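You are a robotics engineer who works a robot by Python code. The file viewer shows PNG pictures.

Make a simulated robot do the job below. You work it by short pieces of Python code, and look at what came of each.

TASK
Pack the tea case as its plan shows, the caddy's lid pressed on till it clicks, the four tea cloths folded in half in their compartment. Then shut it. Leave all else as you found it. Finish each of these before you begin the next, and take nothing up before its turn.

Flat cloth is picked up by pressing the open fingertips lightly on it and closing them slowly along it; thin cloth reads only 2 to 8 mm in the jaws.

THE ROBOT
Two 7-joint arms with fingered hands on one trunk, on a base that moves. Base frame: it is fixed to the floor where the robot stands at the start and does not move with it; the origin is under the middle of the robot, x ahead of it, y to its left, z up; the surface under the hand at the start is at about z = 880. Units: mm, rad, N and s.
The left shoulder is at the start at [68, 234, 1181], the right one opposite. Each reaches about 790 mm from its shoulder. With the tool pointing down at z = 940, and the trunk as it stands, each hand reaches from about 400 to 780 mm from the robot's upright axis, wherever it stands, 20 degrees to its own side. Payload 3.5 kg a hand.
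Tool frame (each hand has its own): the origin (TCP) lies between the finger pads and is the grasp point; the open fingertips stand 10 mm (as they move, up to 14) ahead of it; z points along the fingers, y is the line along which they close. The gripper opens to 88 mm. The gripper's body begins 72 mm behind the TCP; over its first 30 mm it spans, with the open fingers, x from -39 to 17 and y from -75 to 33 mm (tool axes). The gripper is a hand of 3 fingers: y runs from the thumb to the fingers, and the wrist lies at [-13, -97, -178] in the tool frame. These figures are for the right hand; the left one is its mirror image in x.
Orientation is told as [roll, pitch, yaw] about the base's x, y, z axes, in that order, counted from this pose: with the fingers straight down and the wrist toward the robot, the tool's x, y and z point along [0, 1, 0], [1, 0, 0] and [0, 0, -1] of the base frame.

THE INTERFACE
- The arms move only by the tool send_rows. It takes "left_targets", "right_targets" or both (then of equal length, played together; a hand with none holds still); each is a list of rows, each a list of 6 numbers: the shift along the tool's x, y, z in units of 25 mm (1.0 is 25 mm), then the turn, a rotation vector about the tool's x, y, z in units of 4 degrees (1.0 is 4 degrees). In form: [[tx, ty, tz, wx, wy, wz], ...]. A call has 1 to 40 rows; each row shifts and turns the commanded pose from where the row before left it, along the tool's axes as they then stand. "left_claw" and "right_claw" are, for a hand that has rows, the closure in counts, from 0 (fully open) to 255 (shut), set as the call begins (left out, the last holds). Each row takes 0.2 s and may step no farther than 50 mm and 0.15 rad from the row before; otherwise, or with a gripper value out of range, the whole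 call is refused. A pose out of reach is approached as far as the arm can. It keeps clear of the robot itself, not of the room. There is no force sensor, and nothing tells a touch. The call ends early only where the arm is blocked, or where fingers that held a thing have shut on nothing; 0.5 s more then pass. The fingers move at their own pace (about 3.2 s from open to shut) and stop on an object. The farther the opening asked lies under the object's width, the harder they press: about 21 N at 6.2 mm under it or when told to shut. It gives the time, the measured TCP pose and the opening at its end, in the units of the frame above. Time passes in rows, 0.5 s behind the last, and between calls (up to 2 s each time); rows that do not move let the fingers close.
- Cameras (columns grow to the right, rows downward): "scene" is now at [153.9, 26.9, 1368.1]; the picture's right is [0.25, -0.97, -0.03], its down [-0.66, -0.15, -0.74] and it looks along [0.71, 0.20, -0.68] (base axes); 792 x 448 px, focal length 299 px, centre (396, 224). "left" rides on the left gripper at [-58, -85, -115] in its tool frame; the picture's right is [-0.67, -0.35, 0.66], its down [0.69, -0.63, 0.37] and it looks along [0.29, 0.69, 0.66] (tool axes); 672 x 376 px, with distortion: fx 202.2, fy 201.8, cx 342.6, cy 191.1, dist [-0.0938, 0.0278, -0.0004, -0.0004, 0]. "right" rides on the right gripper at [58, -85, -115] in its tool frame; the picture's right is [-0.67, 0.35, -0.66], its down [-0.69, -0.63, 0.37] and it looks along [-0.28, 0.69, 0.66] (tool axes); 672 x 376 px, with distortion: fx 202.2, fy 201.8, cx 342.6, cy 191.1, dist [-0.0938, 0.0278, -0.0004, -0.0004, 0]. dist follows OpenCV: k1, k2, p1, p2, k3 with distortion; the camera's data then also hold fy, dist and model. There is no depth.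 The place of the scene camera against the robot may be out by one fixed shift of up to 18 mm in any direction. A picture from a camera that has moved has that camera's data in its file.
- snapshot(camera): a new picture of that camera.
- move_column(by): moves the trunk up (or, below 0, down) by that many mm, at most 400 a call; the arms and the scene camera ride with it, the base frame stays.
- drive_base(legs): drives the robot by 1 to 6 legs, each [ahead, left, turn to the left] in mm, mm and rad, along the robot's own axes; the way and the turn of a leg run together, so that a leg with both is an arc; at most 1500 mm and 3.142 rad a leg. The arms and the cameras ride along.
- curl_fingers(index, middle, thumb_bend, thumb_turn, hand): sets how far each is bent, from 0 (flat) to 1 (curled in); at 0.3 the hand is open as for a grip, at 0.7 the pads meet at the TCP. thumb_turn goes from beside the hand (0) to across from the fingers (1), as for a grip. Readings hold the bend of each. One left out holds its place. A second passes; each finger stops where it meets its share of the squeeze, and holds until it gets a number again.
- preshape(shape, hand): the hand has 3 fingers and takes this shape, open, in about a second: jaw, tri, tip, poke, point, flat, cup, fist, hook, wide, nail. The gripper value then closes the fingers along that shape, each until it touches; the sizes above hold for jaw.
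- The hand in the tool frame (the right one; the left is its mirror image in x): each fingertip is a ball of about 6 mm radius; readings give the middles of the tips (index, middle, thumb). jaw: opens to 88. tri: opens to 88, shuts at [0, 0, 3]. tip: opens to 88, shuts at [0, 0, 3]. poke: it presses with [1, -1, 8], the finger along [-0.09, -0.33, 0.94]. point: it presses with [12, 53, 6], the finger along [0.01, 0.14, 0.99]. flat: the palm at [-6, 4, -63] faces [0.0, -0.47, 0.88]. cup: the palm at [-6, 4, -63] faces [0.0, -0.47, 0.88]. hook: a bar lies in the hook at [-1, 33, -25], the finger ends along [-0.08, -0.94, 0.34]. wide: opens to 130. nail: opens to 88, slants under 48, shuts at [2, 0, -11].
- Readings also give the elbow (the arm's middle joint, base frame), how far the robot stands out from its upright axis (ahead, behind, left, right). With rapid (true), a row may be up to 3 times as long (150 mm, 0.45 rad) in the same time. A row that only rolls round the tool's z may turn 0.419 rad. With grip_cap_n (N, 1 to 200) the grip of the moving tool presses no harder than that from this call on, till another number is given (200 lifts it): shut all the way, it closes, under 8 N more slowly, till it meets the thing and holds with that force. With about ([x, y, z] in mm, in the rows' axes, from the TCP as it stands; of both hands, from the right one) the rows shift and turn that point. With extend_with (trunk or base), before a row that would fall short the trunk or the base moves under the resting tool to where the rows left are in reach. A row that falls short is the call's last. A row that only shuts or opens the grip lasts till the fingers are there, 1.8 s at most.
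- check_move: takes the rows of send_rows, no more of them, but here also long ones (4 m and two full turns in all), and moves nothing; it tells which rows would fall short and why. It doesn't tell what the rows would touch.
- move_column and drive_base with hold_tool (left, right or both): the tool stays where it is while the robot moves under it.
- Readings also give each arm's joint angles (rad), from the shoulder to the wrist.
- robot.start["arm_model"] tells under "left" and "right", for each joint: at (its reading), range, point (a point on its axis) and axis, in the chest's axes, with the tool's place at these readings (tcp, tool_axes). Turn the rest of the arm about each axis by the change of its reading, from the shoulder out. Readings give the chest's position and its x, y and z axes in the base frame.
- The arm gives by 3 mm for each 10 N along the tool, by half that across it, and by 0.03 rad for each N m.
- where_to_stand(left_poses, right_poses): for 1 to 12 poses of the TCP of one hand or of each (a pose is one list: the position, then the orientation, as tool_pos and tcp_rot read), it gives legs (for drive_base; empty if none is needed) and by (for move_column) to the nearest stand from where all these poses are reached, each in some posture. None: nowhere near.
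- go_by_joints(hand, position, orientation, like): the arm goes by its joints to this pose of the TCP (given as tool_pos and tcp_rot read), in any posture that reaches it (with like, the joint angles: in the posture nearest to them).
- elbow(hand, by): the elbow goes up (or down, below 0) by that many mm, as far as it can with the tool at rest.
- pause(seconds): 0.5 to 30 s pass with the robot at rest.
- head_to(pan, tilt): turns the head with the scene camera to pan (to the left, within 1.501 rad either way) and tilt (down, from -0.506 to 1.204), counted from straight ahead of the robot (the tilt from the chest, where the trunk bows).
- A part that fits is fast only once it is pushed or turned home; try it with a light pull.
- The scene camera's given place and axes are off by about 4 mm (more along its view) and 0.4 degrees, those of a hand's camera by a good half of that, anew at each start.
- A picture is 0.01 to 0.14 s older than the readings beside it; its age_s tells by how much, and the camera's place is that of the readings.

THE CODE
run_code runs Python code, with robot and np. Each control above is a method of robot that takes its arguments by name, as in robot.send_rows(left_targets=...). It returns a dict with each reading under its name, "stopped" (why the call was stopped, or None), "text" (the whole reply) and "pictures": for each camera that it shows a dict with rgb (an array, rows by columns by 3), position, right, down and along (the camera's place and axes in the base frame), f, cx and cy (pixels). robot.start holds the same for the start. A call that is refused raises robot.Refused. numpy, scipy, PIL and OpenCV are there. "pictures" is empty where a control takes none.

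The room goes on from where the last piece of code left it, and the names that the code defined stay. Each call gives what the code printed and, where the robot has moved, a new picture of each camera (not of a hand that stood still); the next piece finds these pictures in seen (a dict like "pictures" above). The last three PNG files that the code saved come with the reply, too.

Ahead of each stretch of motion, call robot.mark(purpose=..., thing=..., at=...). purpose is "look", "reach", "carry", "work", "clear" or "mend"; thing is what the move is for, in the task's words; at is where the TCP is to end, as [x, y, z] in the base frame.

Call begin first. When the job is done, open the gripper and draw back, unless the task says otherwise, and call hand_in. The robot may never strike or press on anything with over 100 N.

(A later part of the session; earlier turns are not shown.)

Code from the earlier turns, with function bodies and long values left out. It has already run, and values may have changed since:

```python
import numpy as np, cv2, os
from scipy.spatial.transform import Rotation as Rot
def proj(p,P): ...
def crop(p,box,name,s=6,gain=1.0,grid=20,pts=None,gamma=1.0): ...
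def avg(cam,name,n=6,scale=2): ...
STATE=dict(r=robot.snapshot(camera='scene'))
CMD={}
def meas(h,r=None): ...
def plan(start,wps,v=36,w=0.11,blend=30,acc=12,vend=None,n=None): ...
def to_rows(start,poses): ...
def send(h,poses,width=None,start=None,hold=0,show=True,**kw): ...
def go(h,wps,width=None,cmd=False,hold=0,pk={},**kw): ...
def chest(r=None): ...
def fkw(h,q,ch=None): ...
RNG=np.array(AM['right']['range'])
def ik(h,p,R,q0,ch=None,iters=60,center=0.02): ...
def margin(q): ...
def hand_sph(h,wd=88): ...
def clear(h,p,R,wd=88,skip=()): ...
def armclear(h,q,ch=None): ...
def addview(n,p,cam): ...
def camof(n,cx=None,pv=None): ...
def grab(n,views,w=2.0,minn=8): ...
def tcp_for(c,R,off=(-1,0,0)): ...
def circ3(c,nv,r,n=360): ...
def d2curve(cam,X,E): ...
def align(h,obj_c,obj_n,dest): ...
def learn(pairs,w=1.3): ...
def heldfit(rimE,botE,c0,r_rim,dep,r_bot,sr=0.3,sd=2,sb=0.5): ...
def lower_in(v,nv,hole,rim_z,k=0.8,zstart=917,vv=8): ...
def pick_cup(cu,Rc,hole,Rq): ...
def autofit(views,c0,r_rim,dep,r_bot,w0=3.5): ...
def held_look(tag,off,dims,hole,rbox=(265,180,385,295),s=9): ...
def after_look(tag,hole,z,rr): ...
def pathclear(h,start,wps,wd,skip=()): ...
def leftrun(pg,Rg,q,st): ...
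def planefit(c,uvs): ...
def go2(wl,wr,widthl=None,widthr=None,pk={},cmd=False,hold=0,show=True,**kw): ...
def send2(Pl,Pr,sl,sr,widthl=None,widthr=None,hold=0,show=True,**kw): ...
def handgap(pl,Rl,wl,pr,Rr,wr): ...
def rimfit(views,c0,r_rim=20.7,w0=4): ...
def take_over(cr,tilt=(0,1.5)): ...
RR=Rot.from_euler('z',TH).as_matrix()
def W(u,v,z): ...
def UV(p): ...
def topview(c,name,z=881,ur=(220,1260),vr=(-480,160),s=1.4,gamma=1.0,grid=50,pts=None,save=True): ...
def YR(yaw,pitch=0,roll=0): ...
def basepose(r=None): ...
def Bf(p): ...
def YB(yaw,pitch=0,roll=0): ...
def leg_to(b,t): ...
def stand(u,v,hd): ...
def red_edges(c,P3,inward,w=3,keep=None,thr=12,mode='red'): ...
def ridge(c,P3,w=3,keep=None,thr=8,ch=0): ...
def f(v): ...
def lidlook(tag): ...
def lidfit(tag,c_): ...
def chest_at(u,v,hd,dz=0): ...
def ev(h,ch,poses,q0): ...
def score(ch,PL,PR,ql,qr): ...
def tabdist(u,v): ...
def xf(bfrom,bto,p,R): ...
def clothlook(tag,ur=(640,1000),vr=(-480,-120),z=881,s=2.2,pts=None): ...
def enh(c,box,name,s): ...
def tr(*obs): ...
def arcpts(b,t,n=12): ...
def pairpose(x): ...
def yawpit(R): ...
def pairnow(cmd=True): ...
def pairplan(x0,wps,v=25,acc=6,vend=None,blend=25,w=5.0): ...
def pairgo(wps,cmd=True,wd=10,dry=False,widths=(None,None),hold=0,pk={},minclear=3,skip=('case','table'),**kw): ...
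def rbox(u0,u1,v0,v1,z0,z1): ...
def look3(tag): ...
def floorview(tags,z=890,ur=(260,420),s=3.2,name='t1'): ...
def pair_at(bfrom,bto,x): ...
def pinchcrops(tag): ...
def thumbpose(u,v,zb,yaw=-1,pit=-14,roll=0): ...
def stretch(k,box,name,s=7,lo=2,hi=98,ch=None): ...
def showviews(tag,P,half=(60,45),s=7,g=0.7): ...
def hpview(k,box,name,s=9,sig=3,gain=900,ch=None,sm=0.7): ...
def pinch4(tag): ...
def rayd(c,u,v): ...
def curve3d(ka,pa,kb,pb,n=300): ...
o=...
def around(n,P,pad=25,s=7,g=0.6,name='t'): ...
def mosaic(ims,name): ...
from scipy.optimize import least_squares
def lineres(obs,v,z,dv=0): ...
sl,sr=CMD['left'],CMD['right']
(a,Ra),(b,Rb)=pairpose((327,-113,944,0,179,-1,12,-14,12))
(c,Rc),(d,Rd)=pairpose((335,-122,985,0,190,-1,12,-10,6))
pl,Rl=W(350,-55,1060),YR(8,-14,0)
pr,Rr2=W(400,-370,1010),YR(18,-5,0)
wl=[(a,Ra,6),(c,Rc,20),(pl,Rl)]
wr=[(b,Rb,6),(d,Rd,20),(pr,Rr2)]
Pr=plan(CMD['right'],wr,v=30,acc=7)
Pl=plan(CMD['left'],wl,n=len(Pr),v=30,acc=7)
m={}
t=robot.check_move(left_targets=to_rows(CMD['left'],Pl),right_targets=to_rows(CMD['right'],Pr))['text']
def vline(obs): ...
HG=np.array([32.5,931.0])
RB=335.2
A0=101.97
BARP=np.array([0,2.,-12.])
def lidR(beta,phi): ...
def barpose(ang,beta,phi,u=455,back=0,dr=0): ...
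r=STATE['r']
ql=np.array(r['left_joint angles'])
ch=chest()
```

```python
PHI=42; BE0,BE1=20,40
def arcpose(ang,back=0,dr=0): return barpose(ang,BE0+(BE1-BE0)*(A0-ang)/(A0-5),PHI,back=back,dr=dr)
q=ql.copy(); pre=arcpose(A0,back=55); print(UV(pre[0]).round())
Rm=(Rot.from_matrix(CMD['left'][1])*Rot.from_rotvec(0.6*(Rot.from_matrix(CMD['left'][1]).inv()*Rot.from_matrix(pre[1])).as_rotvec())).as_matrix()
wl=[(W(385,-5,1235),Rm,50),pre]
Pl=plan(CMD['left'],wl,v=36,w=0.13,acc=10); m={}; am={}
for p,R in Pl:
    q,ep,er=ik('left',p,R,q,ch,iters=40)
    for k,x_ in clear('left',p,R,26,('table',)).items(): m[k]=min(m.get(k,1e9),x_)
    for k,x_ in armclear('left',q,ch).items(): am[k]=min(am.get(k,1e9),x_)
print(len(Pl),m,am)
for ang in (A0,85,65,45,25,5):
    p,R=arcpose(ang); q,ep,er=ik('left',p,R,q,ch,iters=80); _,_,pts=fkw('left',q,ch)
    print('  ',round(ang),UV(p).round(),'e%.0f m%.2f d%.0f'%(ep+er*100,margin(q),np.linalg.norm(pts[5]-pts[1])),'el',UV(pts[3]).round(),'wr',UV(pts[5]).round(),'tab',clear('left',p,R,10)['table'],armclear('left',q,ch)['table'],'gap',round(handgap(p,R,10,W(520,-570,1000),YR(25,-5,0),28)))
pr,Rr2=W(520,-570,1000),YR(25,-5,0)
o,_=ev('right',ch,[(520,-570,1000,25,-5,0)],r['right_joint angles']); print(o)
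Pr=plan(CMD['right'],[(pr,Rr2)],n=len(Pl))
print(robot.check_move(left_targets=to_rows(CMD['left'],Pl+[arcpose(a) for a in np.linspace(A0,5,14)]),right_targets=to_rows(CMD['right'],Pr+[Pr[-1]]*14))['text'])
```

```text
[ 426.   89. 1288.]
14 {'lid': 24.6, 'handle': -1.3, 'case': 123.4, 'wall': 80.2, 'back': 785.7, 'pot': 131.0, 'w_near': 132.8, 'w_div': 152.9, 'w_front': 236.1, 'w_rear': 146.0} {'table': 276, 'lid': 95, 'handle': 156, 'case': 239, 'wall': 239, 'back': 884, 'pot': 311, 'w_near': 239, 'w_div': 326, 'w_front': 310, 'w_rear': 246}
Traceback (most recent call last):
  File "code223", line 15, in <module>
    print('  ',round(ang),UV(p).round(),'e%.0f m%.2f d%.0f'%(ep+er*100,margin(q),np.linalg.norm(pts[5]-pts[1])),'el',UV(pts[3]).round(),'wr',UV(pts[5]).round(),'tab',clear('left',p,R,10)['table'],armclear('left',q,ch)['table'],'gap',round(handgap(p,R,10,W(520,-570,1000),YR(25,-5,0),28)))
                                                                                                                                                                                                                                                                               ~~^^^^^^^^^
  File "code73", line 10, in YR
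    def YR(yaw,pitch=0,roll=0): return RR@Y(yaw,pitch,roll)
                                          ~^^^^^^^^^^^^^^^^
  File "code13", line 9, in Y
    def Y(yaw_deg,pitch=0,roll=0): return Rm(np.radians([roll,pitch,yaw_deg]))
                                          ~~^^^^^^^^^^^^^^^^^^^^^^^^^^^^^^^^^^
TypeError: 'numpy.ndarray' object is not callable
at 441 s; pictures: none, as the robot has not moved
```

```python
Rmid=Rm
R0_=np.array([[0,1,0],[1,0,0],[0,0,-1.]]).T
def Rm(rpy): return Rot.from_euler('xyz',rpy).as_matrix()@R0_
print(np.abs(Rm(STATE['r']['left_tcp_rot'])-Rot.from_matrix(CMD['left'][1]).as_matrix()).max(), np.abs(YR(8,-14,0)-CMD['left'][1]).max(), np.abs(meas('left')[1]-CMD['left'][1]).max())
def lidclear(p,R,wd,ang):
    """clearance of the left hand's spheres from bar, posts and the lid's box, the bar standing at ang"""
    S=hand_sph('left',wd); Pw=np.array([UV(x) for x in p+S[:,:3]@R.T]); la=np.radians(ang-5); e=np.array([-np.cos(la),np.sin(la)]); n=np.array([np.sin(la),np.cos(la)])
    d=Pw[:,1:]-HG; L=np.c_[Pw[:,0],d@e,d@n]; bl=RB*np.cos(np.radians(5)); bn=RB*np.sin(np.radians(5))
    def seg(a,b):
        a,b=np.array(a,float),np.array(b,float); t=np.clip((L-a)@(b-a)/((b-a)@(b-a)),0,1); return float((np.linalg.norm(L-a-t[:,None]*(b-a),axis=1)-S[:,3]-5.5).min())
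    q=np.abs(L-[475,151,25.5])-[199,151,25.5]; box=float((np.linalg.norm(np.maximum(q,0),axis=1)+np.minimum(q.max(1),0)-S[:,3]).min())
    return round(seg((416,bl,bn),(536,bl,bn)),1),round(seg((416,300,bn),(416,bl,bn)),1),round(box,1)
print('way',np.min([lidclear(p,R,26,A0) for p,R in Pl],0),'in',[lidclear(*arcpose(A0,back=b),26,A0) for b in (40,25,15,8,0)])
q=ql.copy()
for p,R in Pl: q,ep,er=ik('left',p,R,q,ch,iters=40)
pr,Rr2=W(520,-570,1000),YR(25,-5,0)
for ang in (A0,85,65,45,25,5):
    p,R=arcpose(ang); q,ep,er=ik('left',p,R,q,ch,iters=80); _,_,pts=fkw('left',q,ch)
    print('  ',round(ang),UV(p).round(),'e%.0f m%.2f d%.0f'%(ep+er*100,margin(q),np.linalg.norm(pts[5]-pts[1])),'el',UV(pts[3]).round(),'wr',UV(pts[5]).round(),'tab',clear('left',p,R,10)['table'],armclear('left',q,ch)['table'],'gap',round(handgap(p,R,10,pr,Rr2,28)),lidclear(p,R,4,ang),lidclear(p,R,24,ang))
o,_=ev('right',ch,[(520,-570,1000,25,-5,0)],r['right_joint angles']); print(o)
Pr=plan(CMD['right'],[(pr,Rr2)],n=len(Pl))
print(robot.check_move(left_targets=to_rows(CMD['left'],Pl+[arcpose(a) for a in np.linspace(A0,5,14)]),right_targets=to_rows(CMD['right'],Pr+[Pr[-1]]*14))['text'])
```

```text
0.0028008773692834443 1.6653345369377348e-16 0.0028008773692832917
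way [ 9.6  9.6 24.5] in [(9.3, 14.5, 33.1), (5.3, 17.8, 23.2), (5.5, 18.7, 16.6), (5.3, 18.6, 11.9), (6.9, 16.9, 6.6)]
   102 [ 463.  103. 1250.] e0 m1.04 d530 el [  89.  -65. 1187.] wr [ 335.  -30. 1333.] tab 358.7 295 gap 509 (-2.1, 14.0, 11.6) (6.0, 16.7, 7.1)
   85 [ 463.    5. 1256.] e0 m0.79 d484 el [ 105.  -78. 1166.] wr [ 335. -133. 1331.] tab 364.2 269 gap 416 (-2.1, 14.0, 10.3) (6.0, 16.7, 10.6)
   65 [ 463. -107. 1226.] e0 m0.55 d443 el [ 141. -120. 1123.] wr [ 335. -250. 1291.] tab 333.5 214 gap 296 (-2.1, 14.0, 8.2) (6.0, 16.7, 7.8)
   45 [ 463. -202. 1159.] e0 m0.45 d430 el [ 159. -194. 1047.] wr [ 335. -349. 1214.] tab 266.3 139 gap 176 (-2.1, 14.0, 7.4) (6.0, 16.7, 4.3)
   25 [ 463. -268. 1064.] e0 m0.42 d446 el [ 140. -243.  990.] wr [ 335. -419. 1108.] tab 170.6 91 gap 89 (-2.1, 14.0, 8.0) (6.0, 16.6, 2.4)
   5 [ 463. -297.  952.] e0 m0.34 d489 el [ 110. -275.  949.] wr [ 335. -451.  985.] tab 57.9 32 gap 112 (-2.1, 13.0, 9.1) (6.0, 14.9, 2.3)
['e0 m0.21 d293 el[378, -911, 1193] c302(table)']
every row is in reach
left fingertips at the last pose, as now bent (base frame): [[452.0, -310.0, 965.0], [442.0, -303.0, 958.0], [447.0, -337.0, 937.0]]
right fingertips at the last pose, as now bent (base frame): [[504.0, -586.0, 998.0], [510.0, -600.0, 998.0], [466.0, -607.0, 994.0]]
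at 441 s; pictures: scene
```

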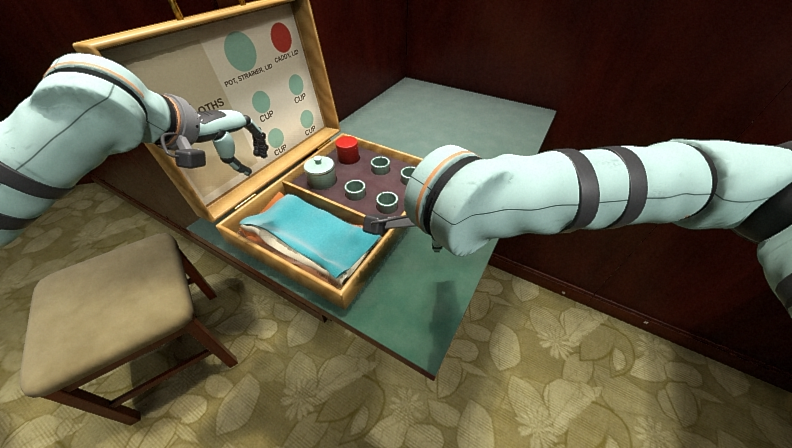

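```python
robot.mark(purpose='reach',thing='tea case lid (handle)',at=list(arcpose(A0)[0]))
r=send2(Pl,Pr,CMD['left'],CMD['right'],28,None)
a=avg('left','l110',4,0); addview('L110',a,'left'); a=avg('scene','h110',3,0); addview('H110',a,'scene')
pts=np.array([W(u,102.1,1258.9) for u in range(420,535,10)])
crop(camof('L110'),(300,100,520,300),'L',s=5,gamma=0.7,grid=20,pts=proj(camof('L110'),pts))
print(UV(np.array(r['left_elbow'])))
```

```text
t 444.9 stopped None
 left pos [430.4, 63.8, 1288.4] rot [-41.8, -20.3, 86.7] w 27.6 elbow [66.0, -57.0, 1195.0] q [1.49, 0.86, -0.47, 1.29, 0.87, -1.74, 2.01]
 right pos [486.7, -598.6, 999.2] rot [0.3, -5.0, 21.8] w 27.7 elbow [323.0, -934.0, 1193.0] q [0.92, 1.57, -0.79, 2.31, 1.31, -1.39, 1.65]
 chest [-51.5, -540.1, 1167.0] base [-62.0, -545.9, 0.473]
[  69.125  -53.167 1195.   ]
at 445 s; pictures: scene, right, left, L.png
```

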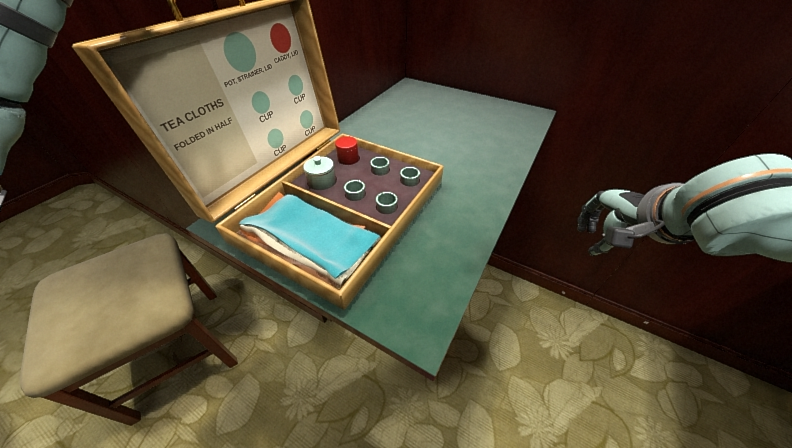

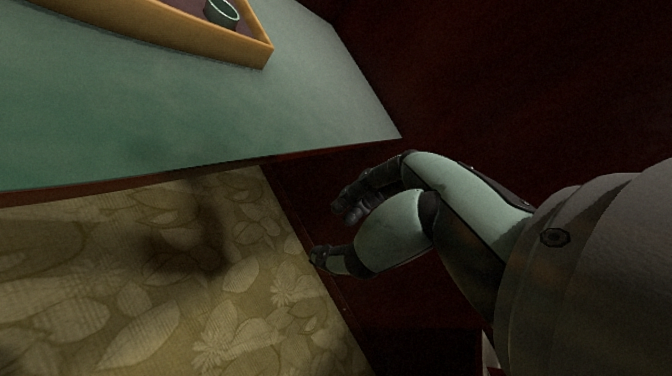

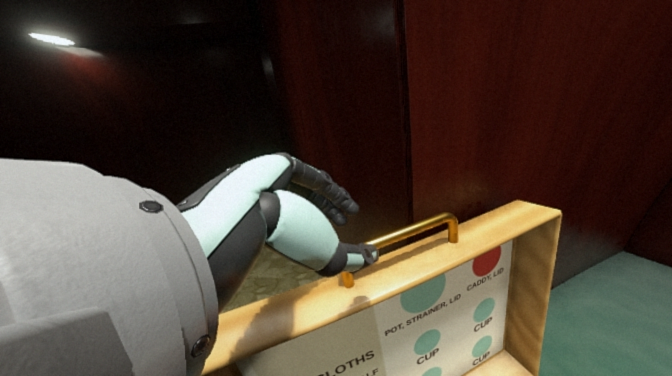

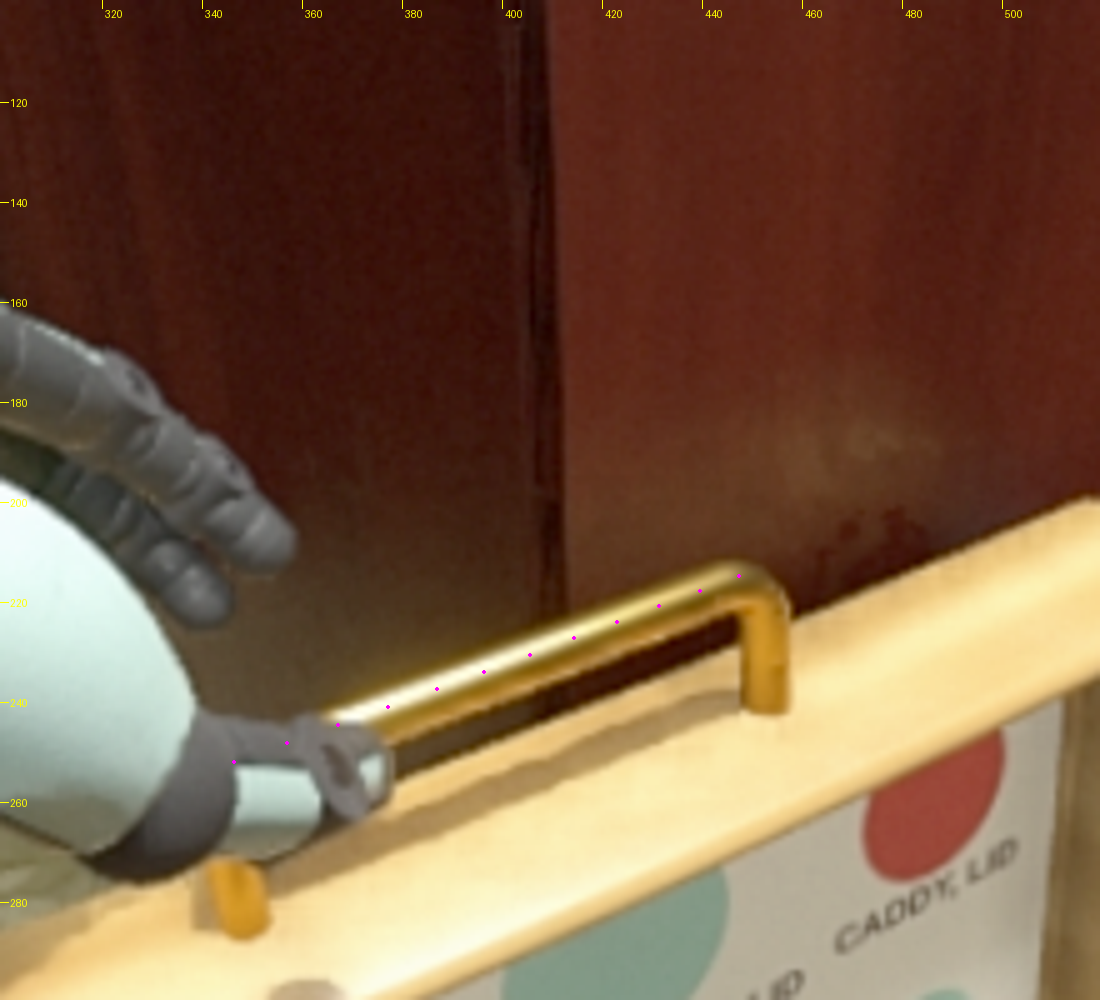

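```python
RB=334.8
robot.mark(purpose='reach',thing='tea case lid (handle)',at=list(arcpose(A0)[0]))
r=go('left',[arcpose(A0)],cmd=True,pk=dict(v=14,acc=6,vend=4),show=False)
r=go('left',[arcpose(A0)],cmd=True,width=0,hold=5,grip_cap_n=8)
print((UV(meas('left')[0])-UV(CMD['left'][0])).round(1),r['left_fingertips'],r['left_bend'])
a=avg('left','l111',4,0); addview('L111',a,'left')
crop(camof('L111'),(270,130,490,330),'L',s=5,gamma=0.7,grid=20,pts=proj(camof('L111'),pts))
```

```text
t 449.8 stopped None
 left pos [468.3, 76.8, 1249.5] rot [-41.8, -20.3, 86.8] w 0.0 elbow [83.0, -69.0, 1187.0] q [1.49, 0.79, -0.53, 1.13, 0.75, -1.55, 1.97]
 chest [-50.6, -539.4, 1167.0] base [-62.0, -545.9, 0.473]
[0.2 0.1 0. ] [[-4.8, 5.2, 4.0], [8.7, 0.7, 2.1], [-0.8, -5.7, 2.1]] [0.68, 0.72, 0.7, 1.0]
at 450 s; pictures: scene, left, L.png
```

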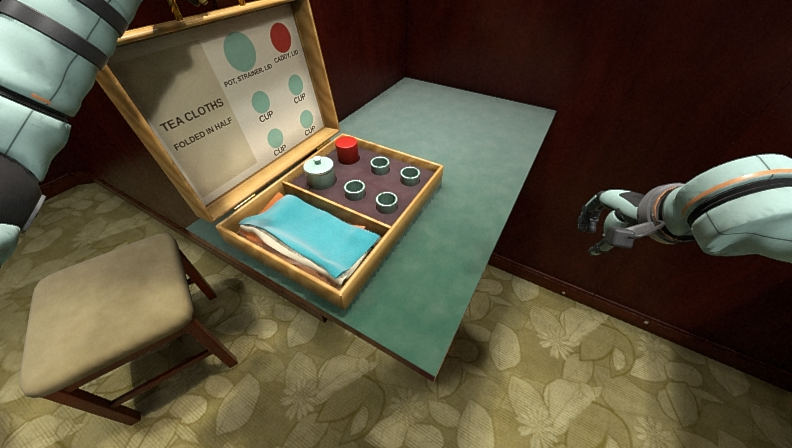

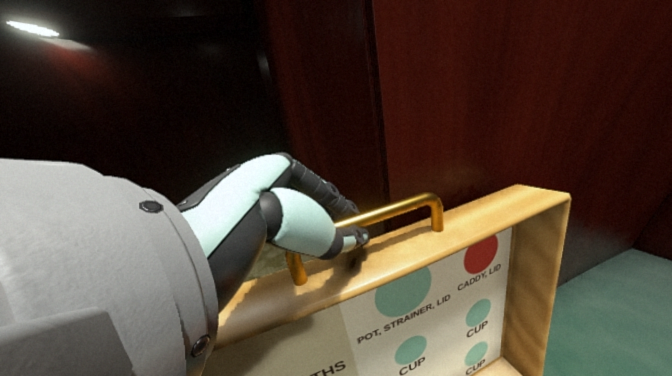

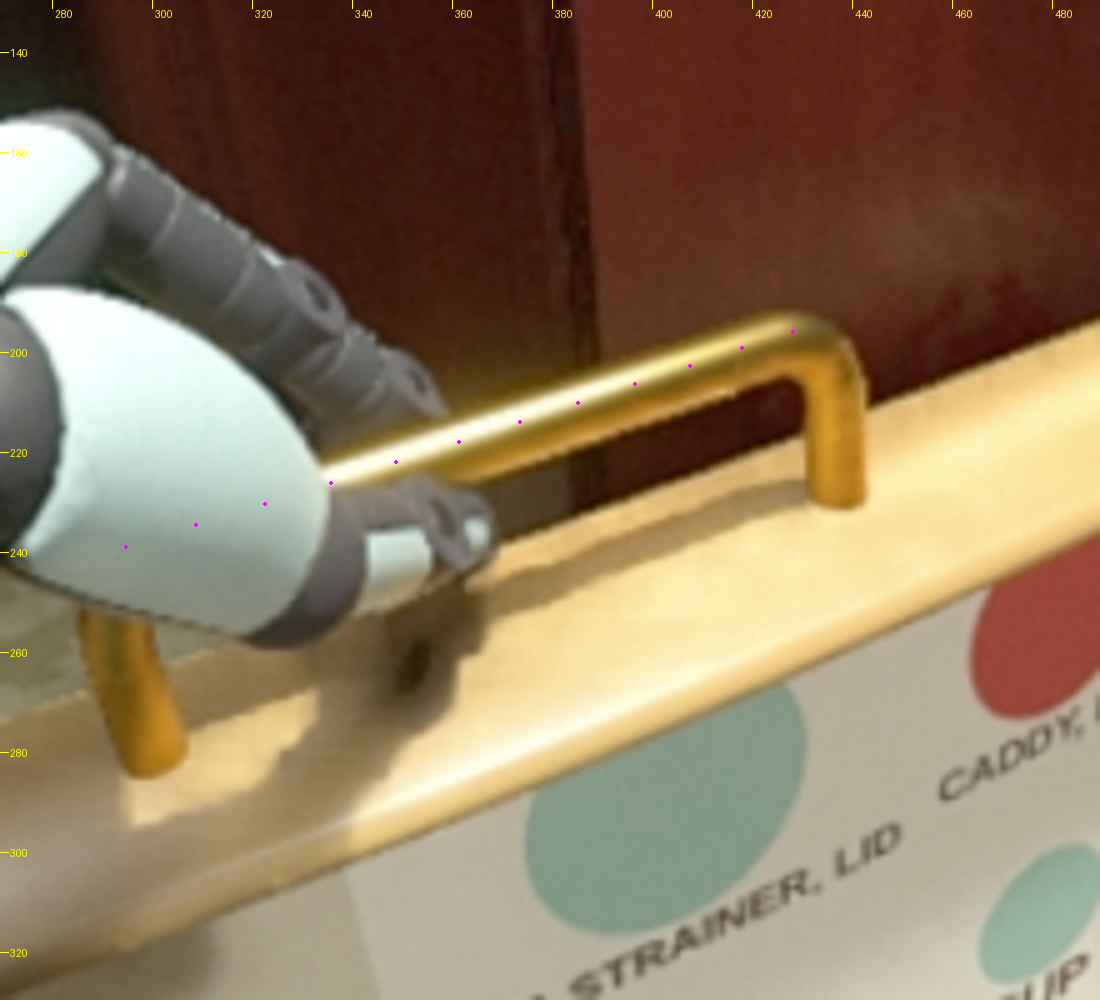

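```python
def arcrows(a0,a1,vmax=3.6,acc=0.9,end=0.9):
    s=np.linspace(0,abs(a1-a0),400); sm=(s[1:]+s[:-1])/2; v=np.minimum(vmax,np.minimum(np.sqrt(2*acc*sm+(0.3*acc)**2),np.sqrt(2*end*(s[-1]-sm)+(0.3*end)**2)))
    T=np.r_[0,np.cumsum(np.diff(s)/v)]; N=int(np.ceil(T[-1])); return [arcpose(a0+np.sign(a1-a0)*x) for x in np.interp(np.linspace(0,T[-1],N+1)[1:],T,s)]
P_=arcrows(A0,24); print(len(P_)); t=robot.check_move(left_targets=to_rows(CMD['left'],P_))['text']; print(t.split('\n')[0]); assert t.startswith('every')
robot.mark(purpose='work',thing='tea case lid: shut it',at=list(arcpose(5)[0]))
r=send('left',P_,None,CMD['left'])
print((UV(meas('left')[0])-UV(CMD['left'][0])).round(1),r['left_fingertips'],UV(np.array(r['left_elbow'])))
look3('112')
def barpts(ang): return np.array([W(u,HG[0]-RB*np.cos(np.radians(ang)),HG[1]+RB*np.sin(np.radians(ang))) for u in range(420,535,10)])
crop(camof('L112'),(270,130,490,330),'L',s=5,gamma=0.7,grid=20,pts=proj(camof('L112'),barpts(24)))
```

```text
26
every row is in reach
t 455.4 stopped None
 left pos [447.5, -294.4, 1059.2] rot [-41.9, -36.1, 86.6] w 0.0 elbow [129.0, -240.0, 999.0] q [1.08, 0.06, -0.86, 1.64, 0.21, -2.43, 2.65]
 chest [-50.2, -539.3, 1166.7] base [-62.1, -545.9, 0.473]
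[0.4 1.2 0.4] [[-4.0, 5.8, 4.6], [9.1, -0.1, 2.1], [-1.3, -5.3, 1.3]] [ 142.399 -232.301  999.   ]
at 455 s; pictures: scene, left, L.png
```

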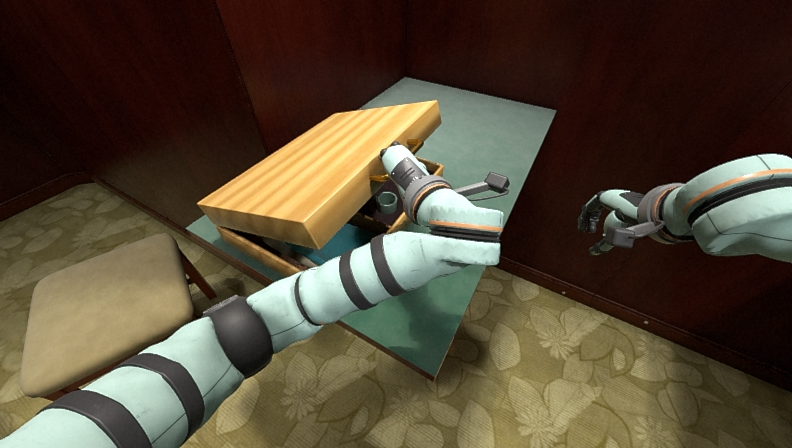

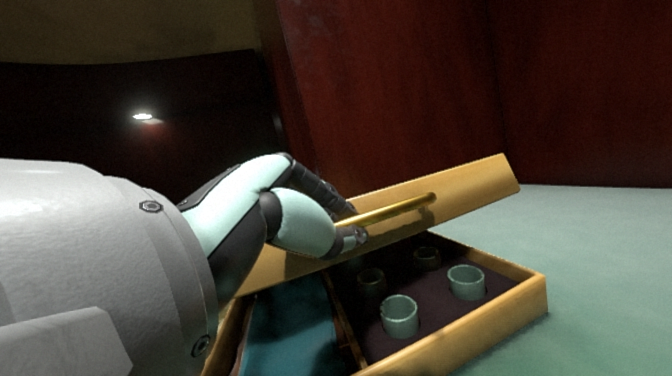

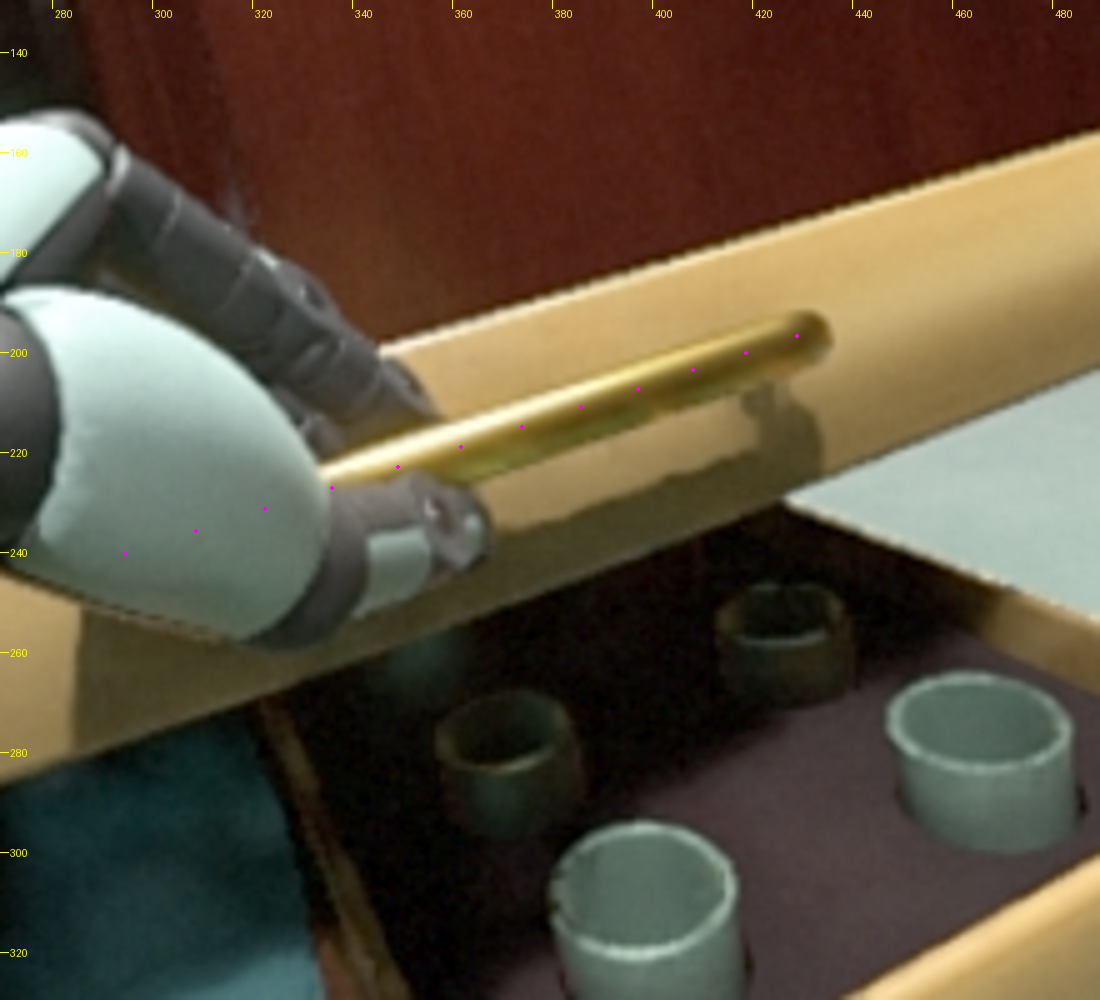

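```python
P_=arcrows(24,6.2,vmax=2.6,acc=0.7,end=0.4); print(len(P_))
r=send('left',P_,None,CMD['left'])
print((UV(meas('left')[0])-UV(CMD['left'][0])).round(1),r['left_fingertips'],UV(np.array(r['left_elbow'])))
look3('113')
crop(camof('L113'),(230,120,600,376),'L',s=4,gamma=0.7,grid=20,pts=proj(camof('L113'),barpts(6.2)))
crop(camof('H113'),(180,110,480,340),'H',s=5,gamma=0.8,grid=20)
```

```text
12
t 458.3 stopped None
 left pos [445.8, -321.0, 960.1] rot [-41.8, -39.5, 86.7] w 0.0 elbow [107.0, -263.0, 966.0] q [0.96, -0.0, -1.03, 1.43, 0.03, -2.31, 2.79]
 chest [-50.6, -539.8, 1166.7] base [-62.1, -545.9, 0.473]
[0.3 1.  1.1] [[-4.0, 5.8, 4.6], [9.1, -0.1, 2.1], [0.8, -5.3, 2.4]] [ 121.738 -256.511  966.   ]
at 458 s; pictures: scene, left, L.png, H.png
```

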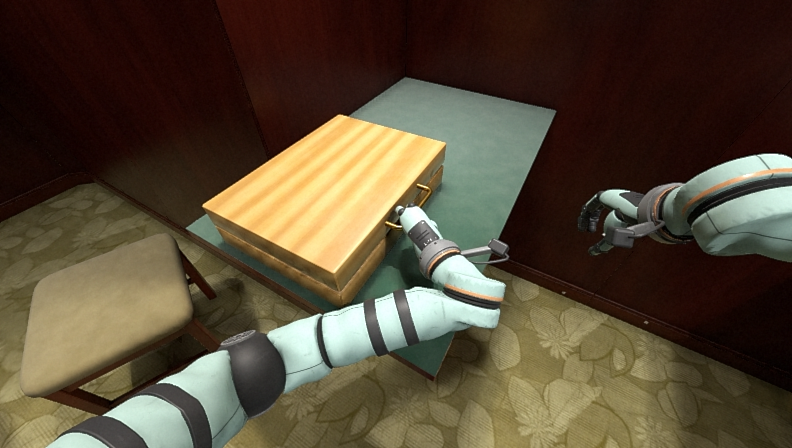

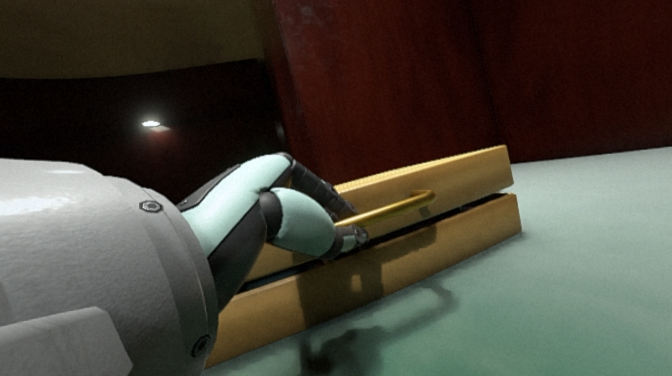

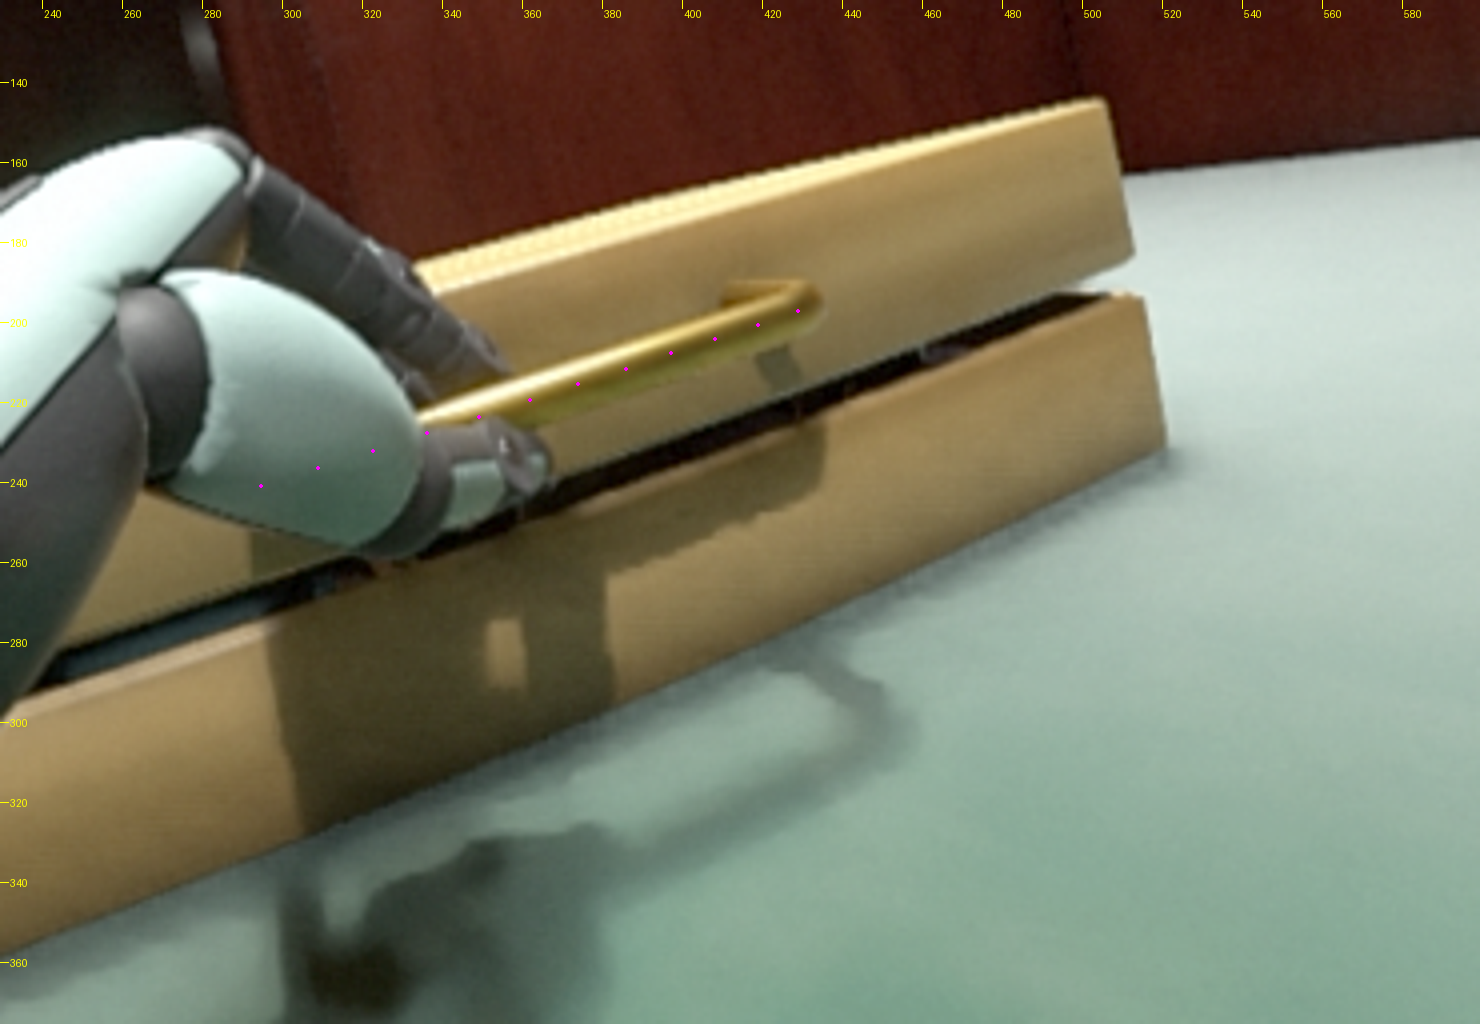

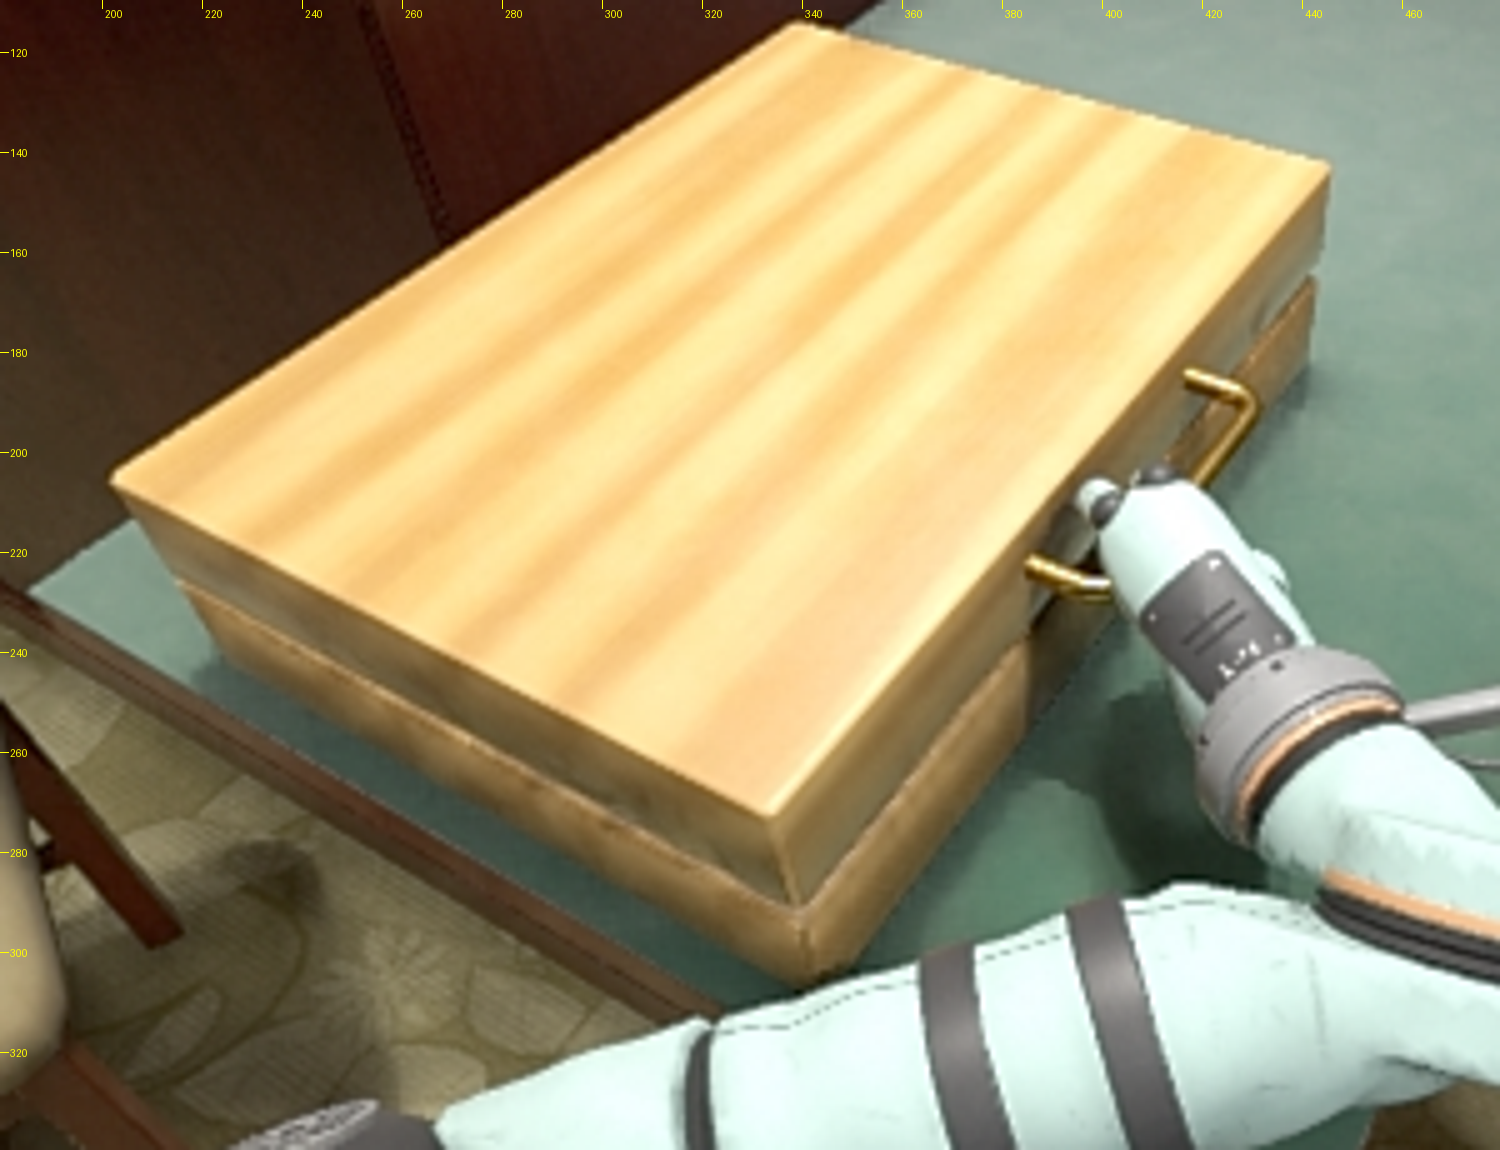

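```python
P_=arcrows(6.2,3.5,vmax=0.8,acc=0.4,end=0.25); print(len(P_))
r=send('left',P_,None,CMD['left'])
print((UV(meas('left')[0])-UV(CMD['left'][0])).round(1),r['left_fingertips'],UV(np.array(r['left_elbow'])))
look3('114')
crop(camof('L114'),(230,120,600,376),'L',s=4,gamma=0.7,grid=20,pts=proj(camof('L114'),barpts(3.5)))
```

```text
6
t 459.8 stopped None
 left pos [445.3, -323.0, 947.7] rot [-42.4, -40.2, 87.2] w 0.0 elbow [105.0, -267.0, 963.0] q [0.94, -0.01, -1.05, 1.39, -0.0, -2.29, 2.82]
 chest [-51.9, -540.2, 1166.8] base [-62.1, -545.9, 0.473]
[-0.1  0.2  4.4] [[-4.5, 8.1, 3.2], [9.8, 1.0, 1.8], [-0.5, -2.1, 1.3]] [ 119.968 -260.618  963.   ]
at 460 s; pictures: scene, left, L.png
```

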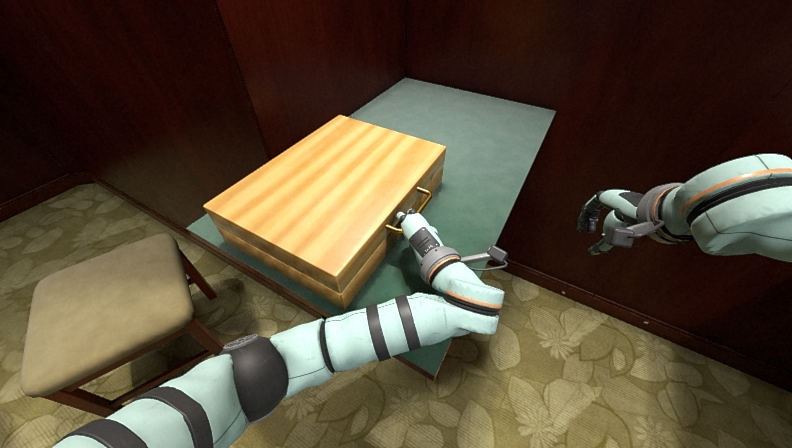

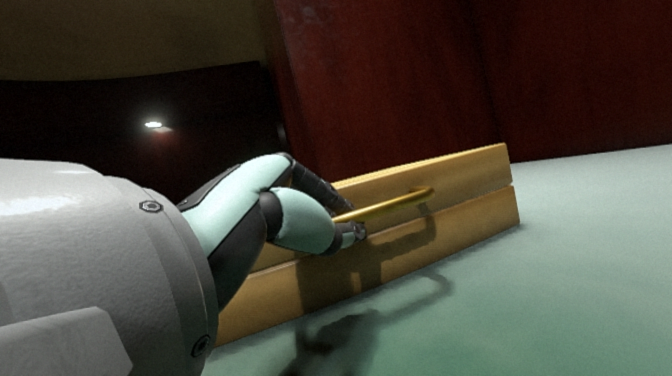

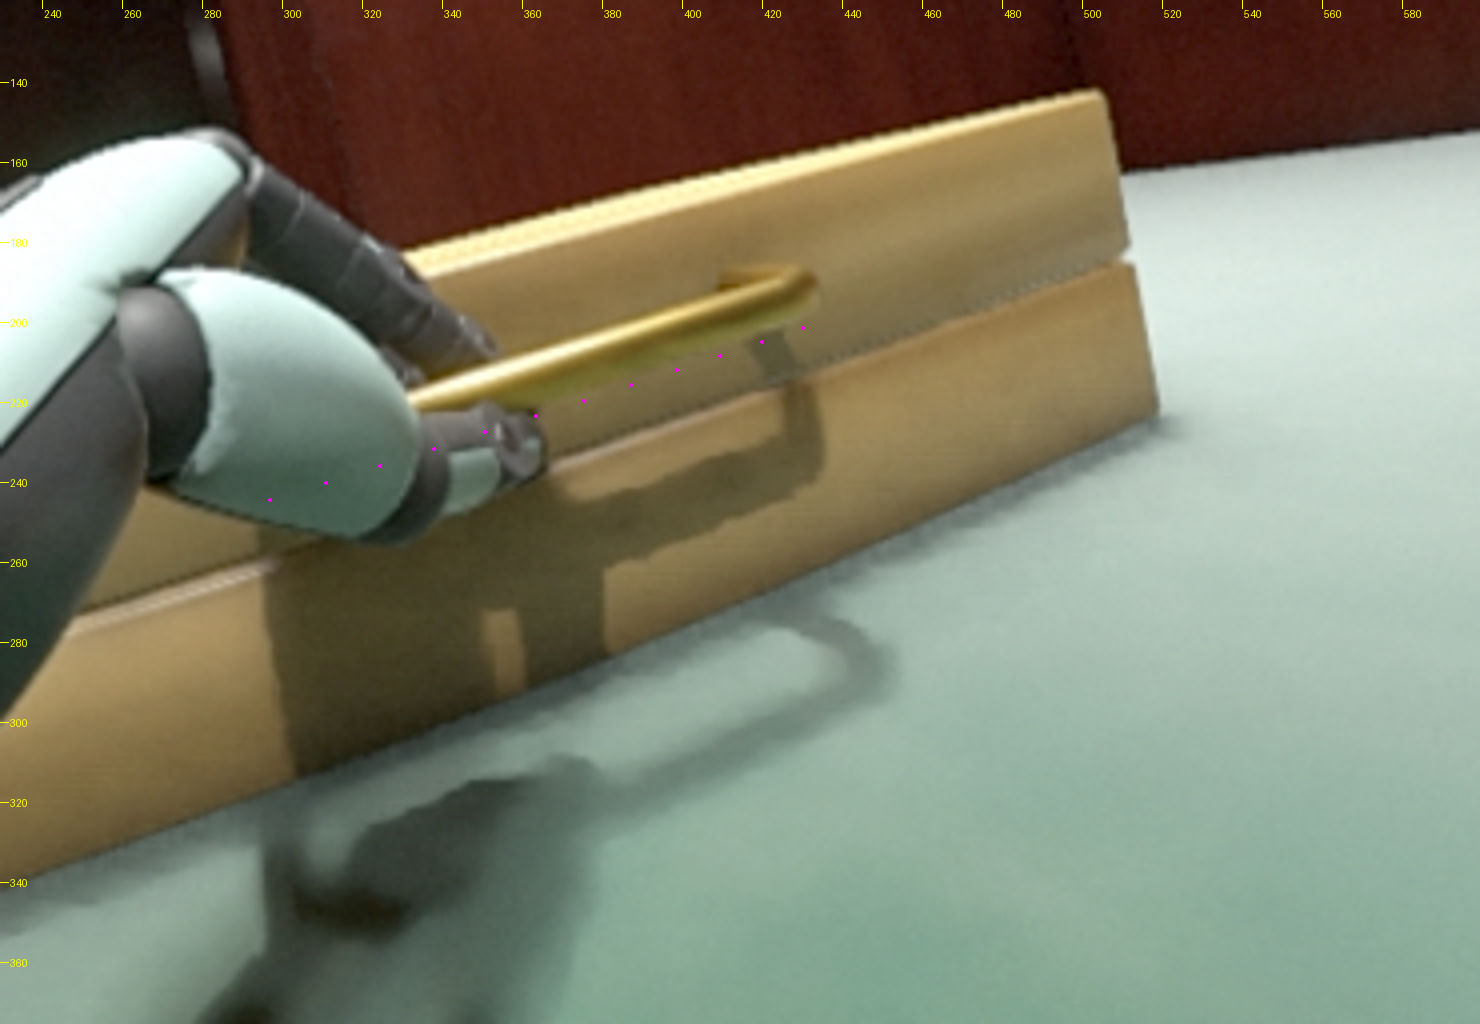

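```python
robot.mark(purpose='clear',thing='tea case lid (handle)',at=list(arcpose(4.8,back=70)[0]))
p0,R0c=arcpose(4.6)
P_=[arcpose(4.2),(p0,R0c),(p0,R0c),(p0,R0c),(p0,R0c)]+plan((p0,R0c),[(arcpose(4.6,back=14)[0]+R0c[:,1]*2.5,R0c,3),(arcpose(4.6,back=70)[0]+R0c[:,1]*2.5,R0c)],v=16,acc=4,vend=8)
print([lidclear(p,R,24,4.8) for p,R in P_[4:]])
t=robot.check_move(left_targets=to_rows(CMD['left'],P_))['text']; print(t.split('\n')[0]); assert t.startswith('every')
r=send('left',P_,24,CMD['left'])
for k,cam in(('L','left'),('R','right'),('H','scene')): a=avg(cam,k.lower()+'115',5,0); addview(k+'115',a,cam)
crop(camof('H115'),(190,110,470,330),'H',s=6,gamma=0.9,grid=20)
crop(camof('L115'),(200,120,600,376),'L',s=4,gamma=0.8,grid=20,pts=proj(camof('L115'),barpts(4.8)))
```

```text
[(5.7, 13.8, 2.0), (5.2, 15.0, 3.1), (5.2, 15.7, 5.4), (6.1, 16.2, 9.8), (7.5, 14.0, 16.7), (14.5, 15.8, 24.4), (22.5, 22.5, 32.5), (26.8, 26.8, 36.4)]
every row is in reach
t 463.4 stopped None
 left pos [397.1, -351.7, 990.6] rot [-41.9, -40.2, 86.8] w 23.0 elbow [94.0, -274.0, 950.0] q [0.88, -0.03, -1.05, 1.64, 0.07, -2.56, 2.8]
 chest [-51.3, -541.9, 1166.9] base [-62.1, -545.9, 0.473]
at 463 s; pictures: scene, left, H.png, L.png
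```

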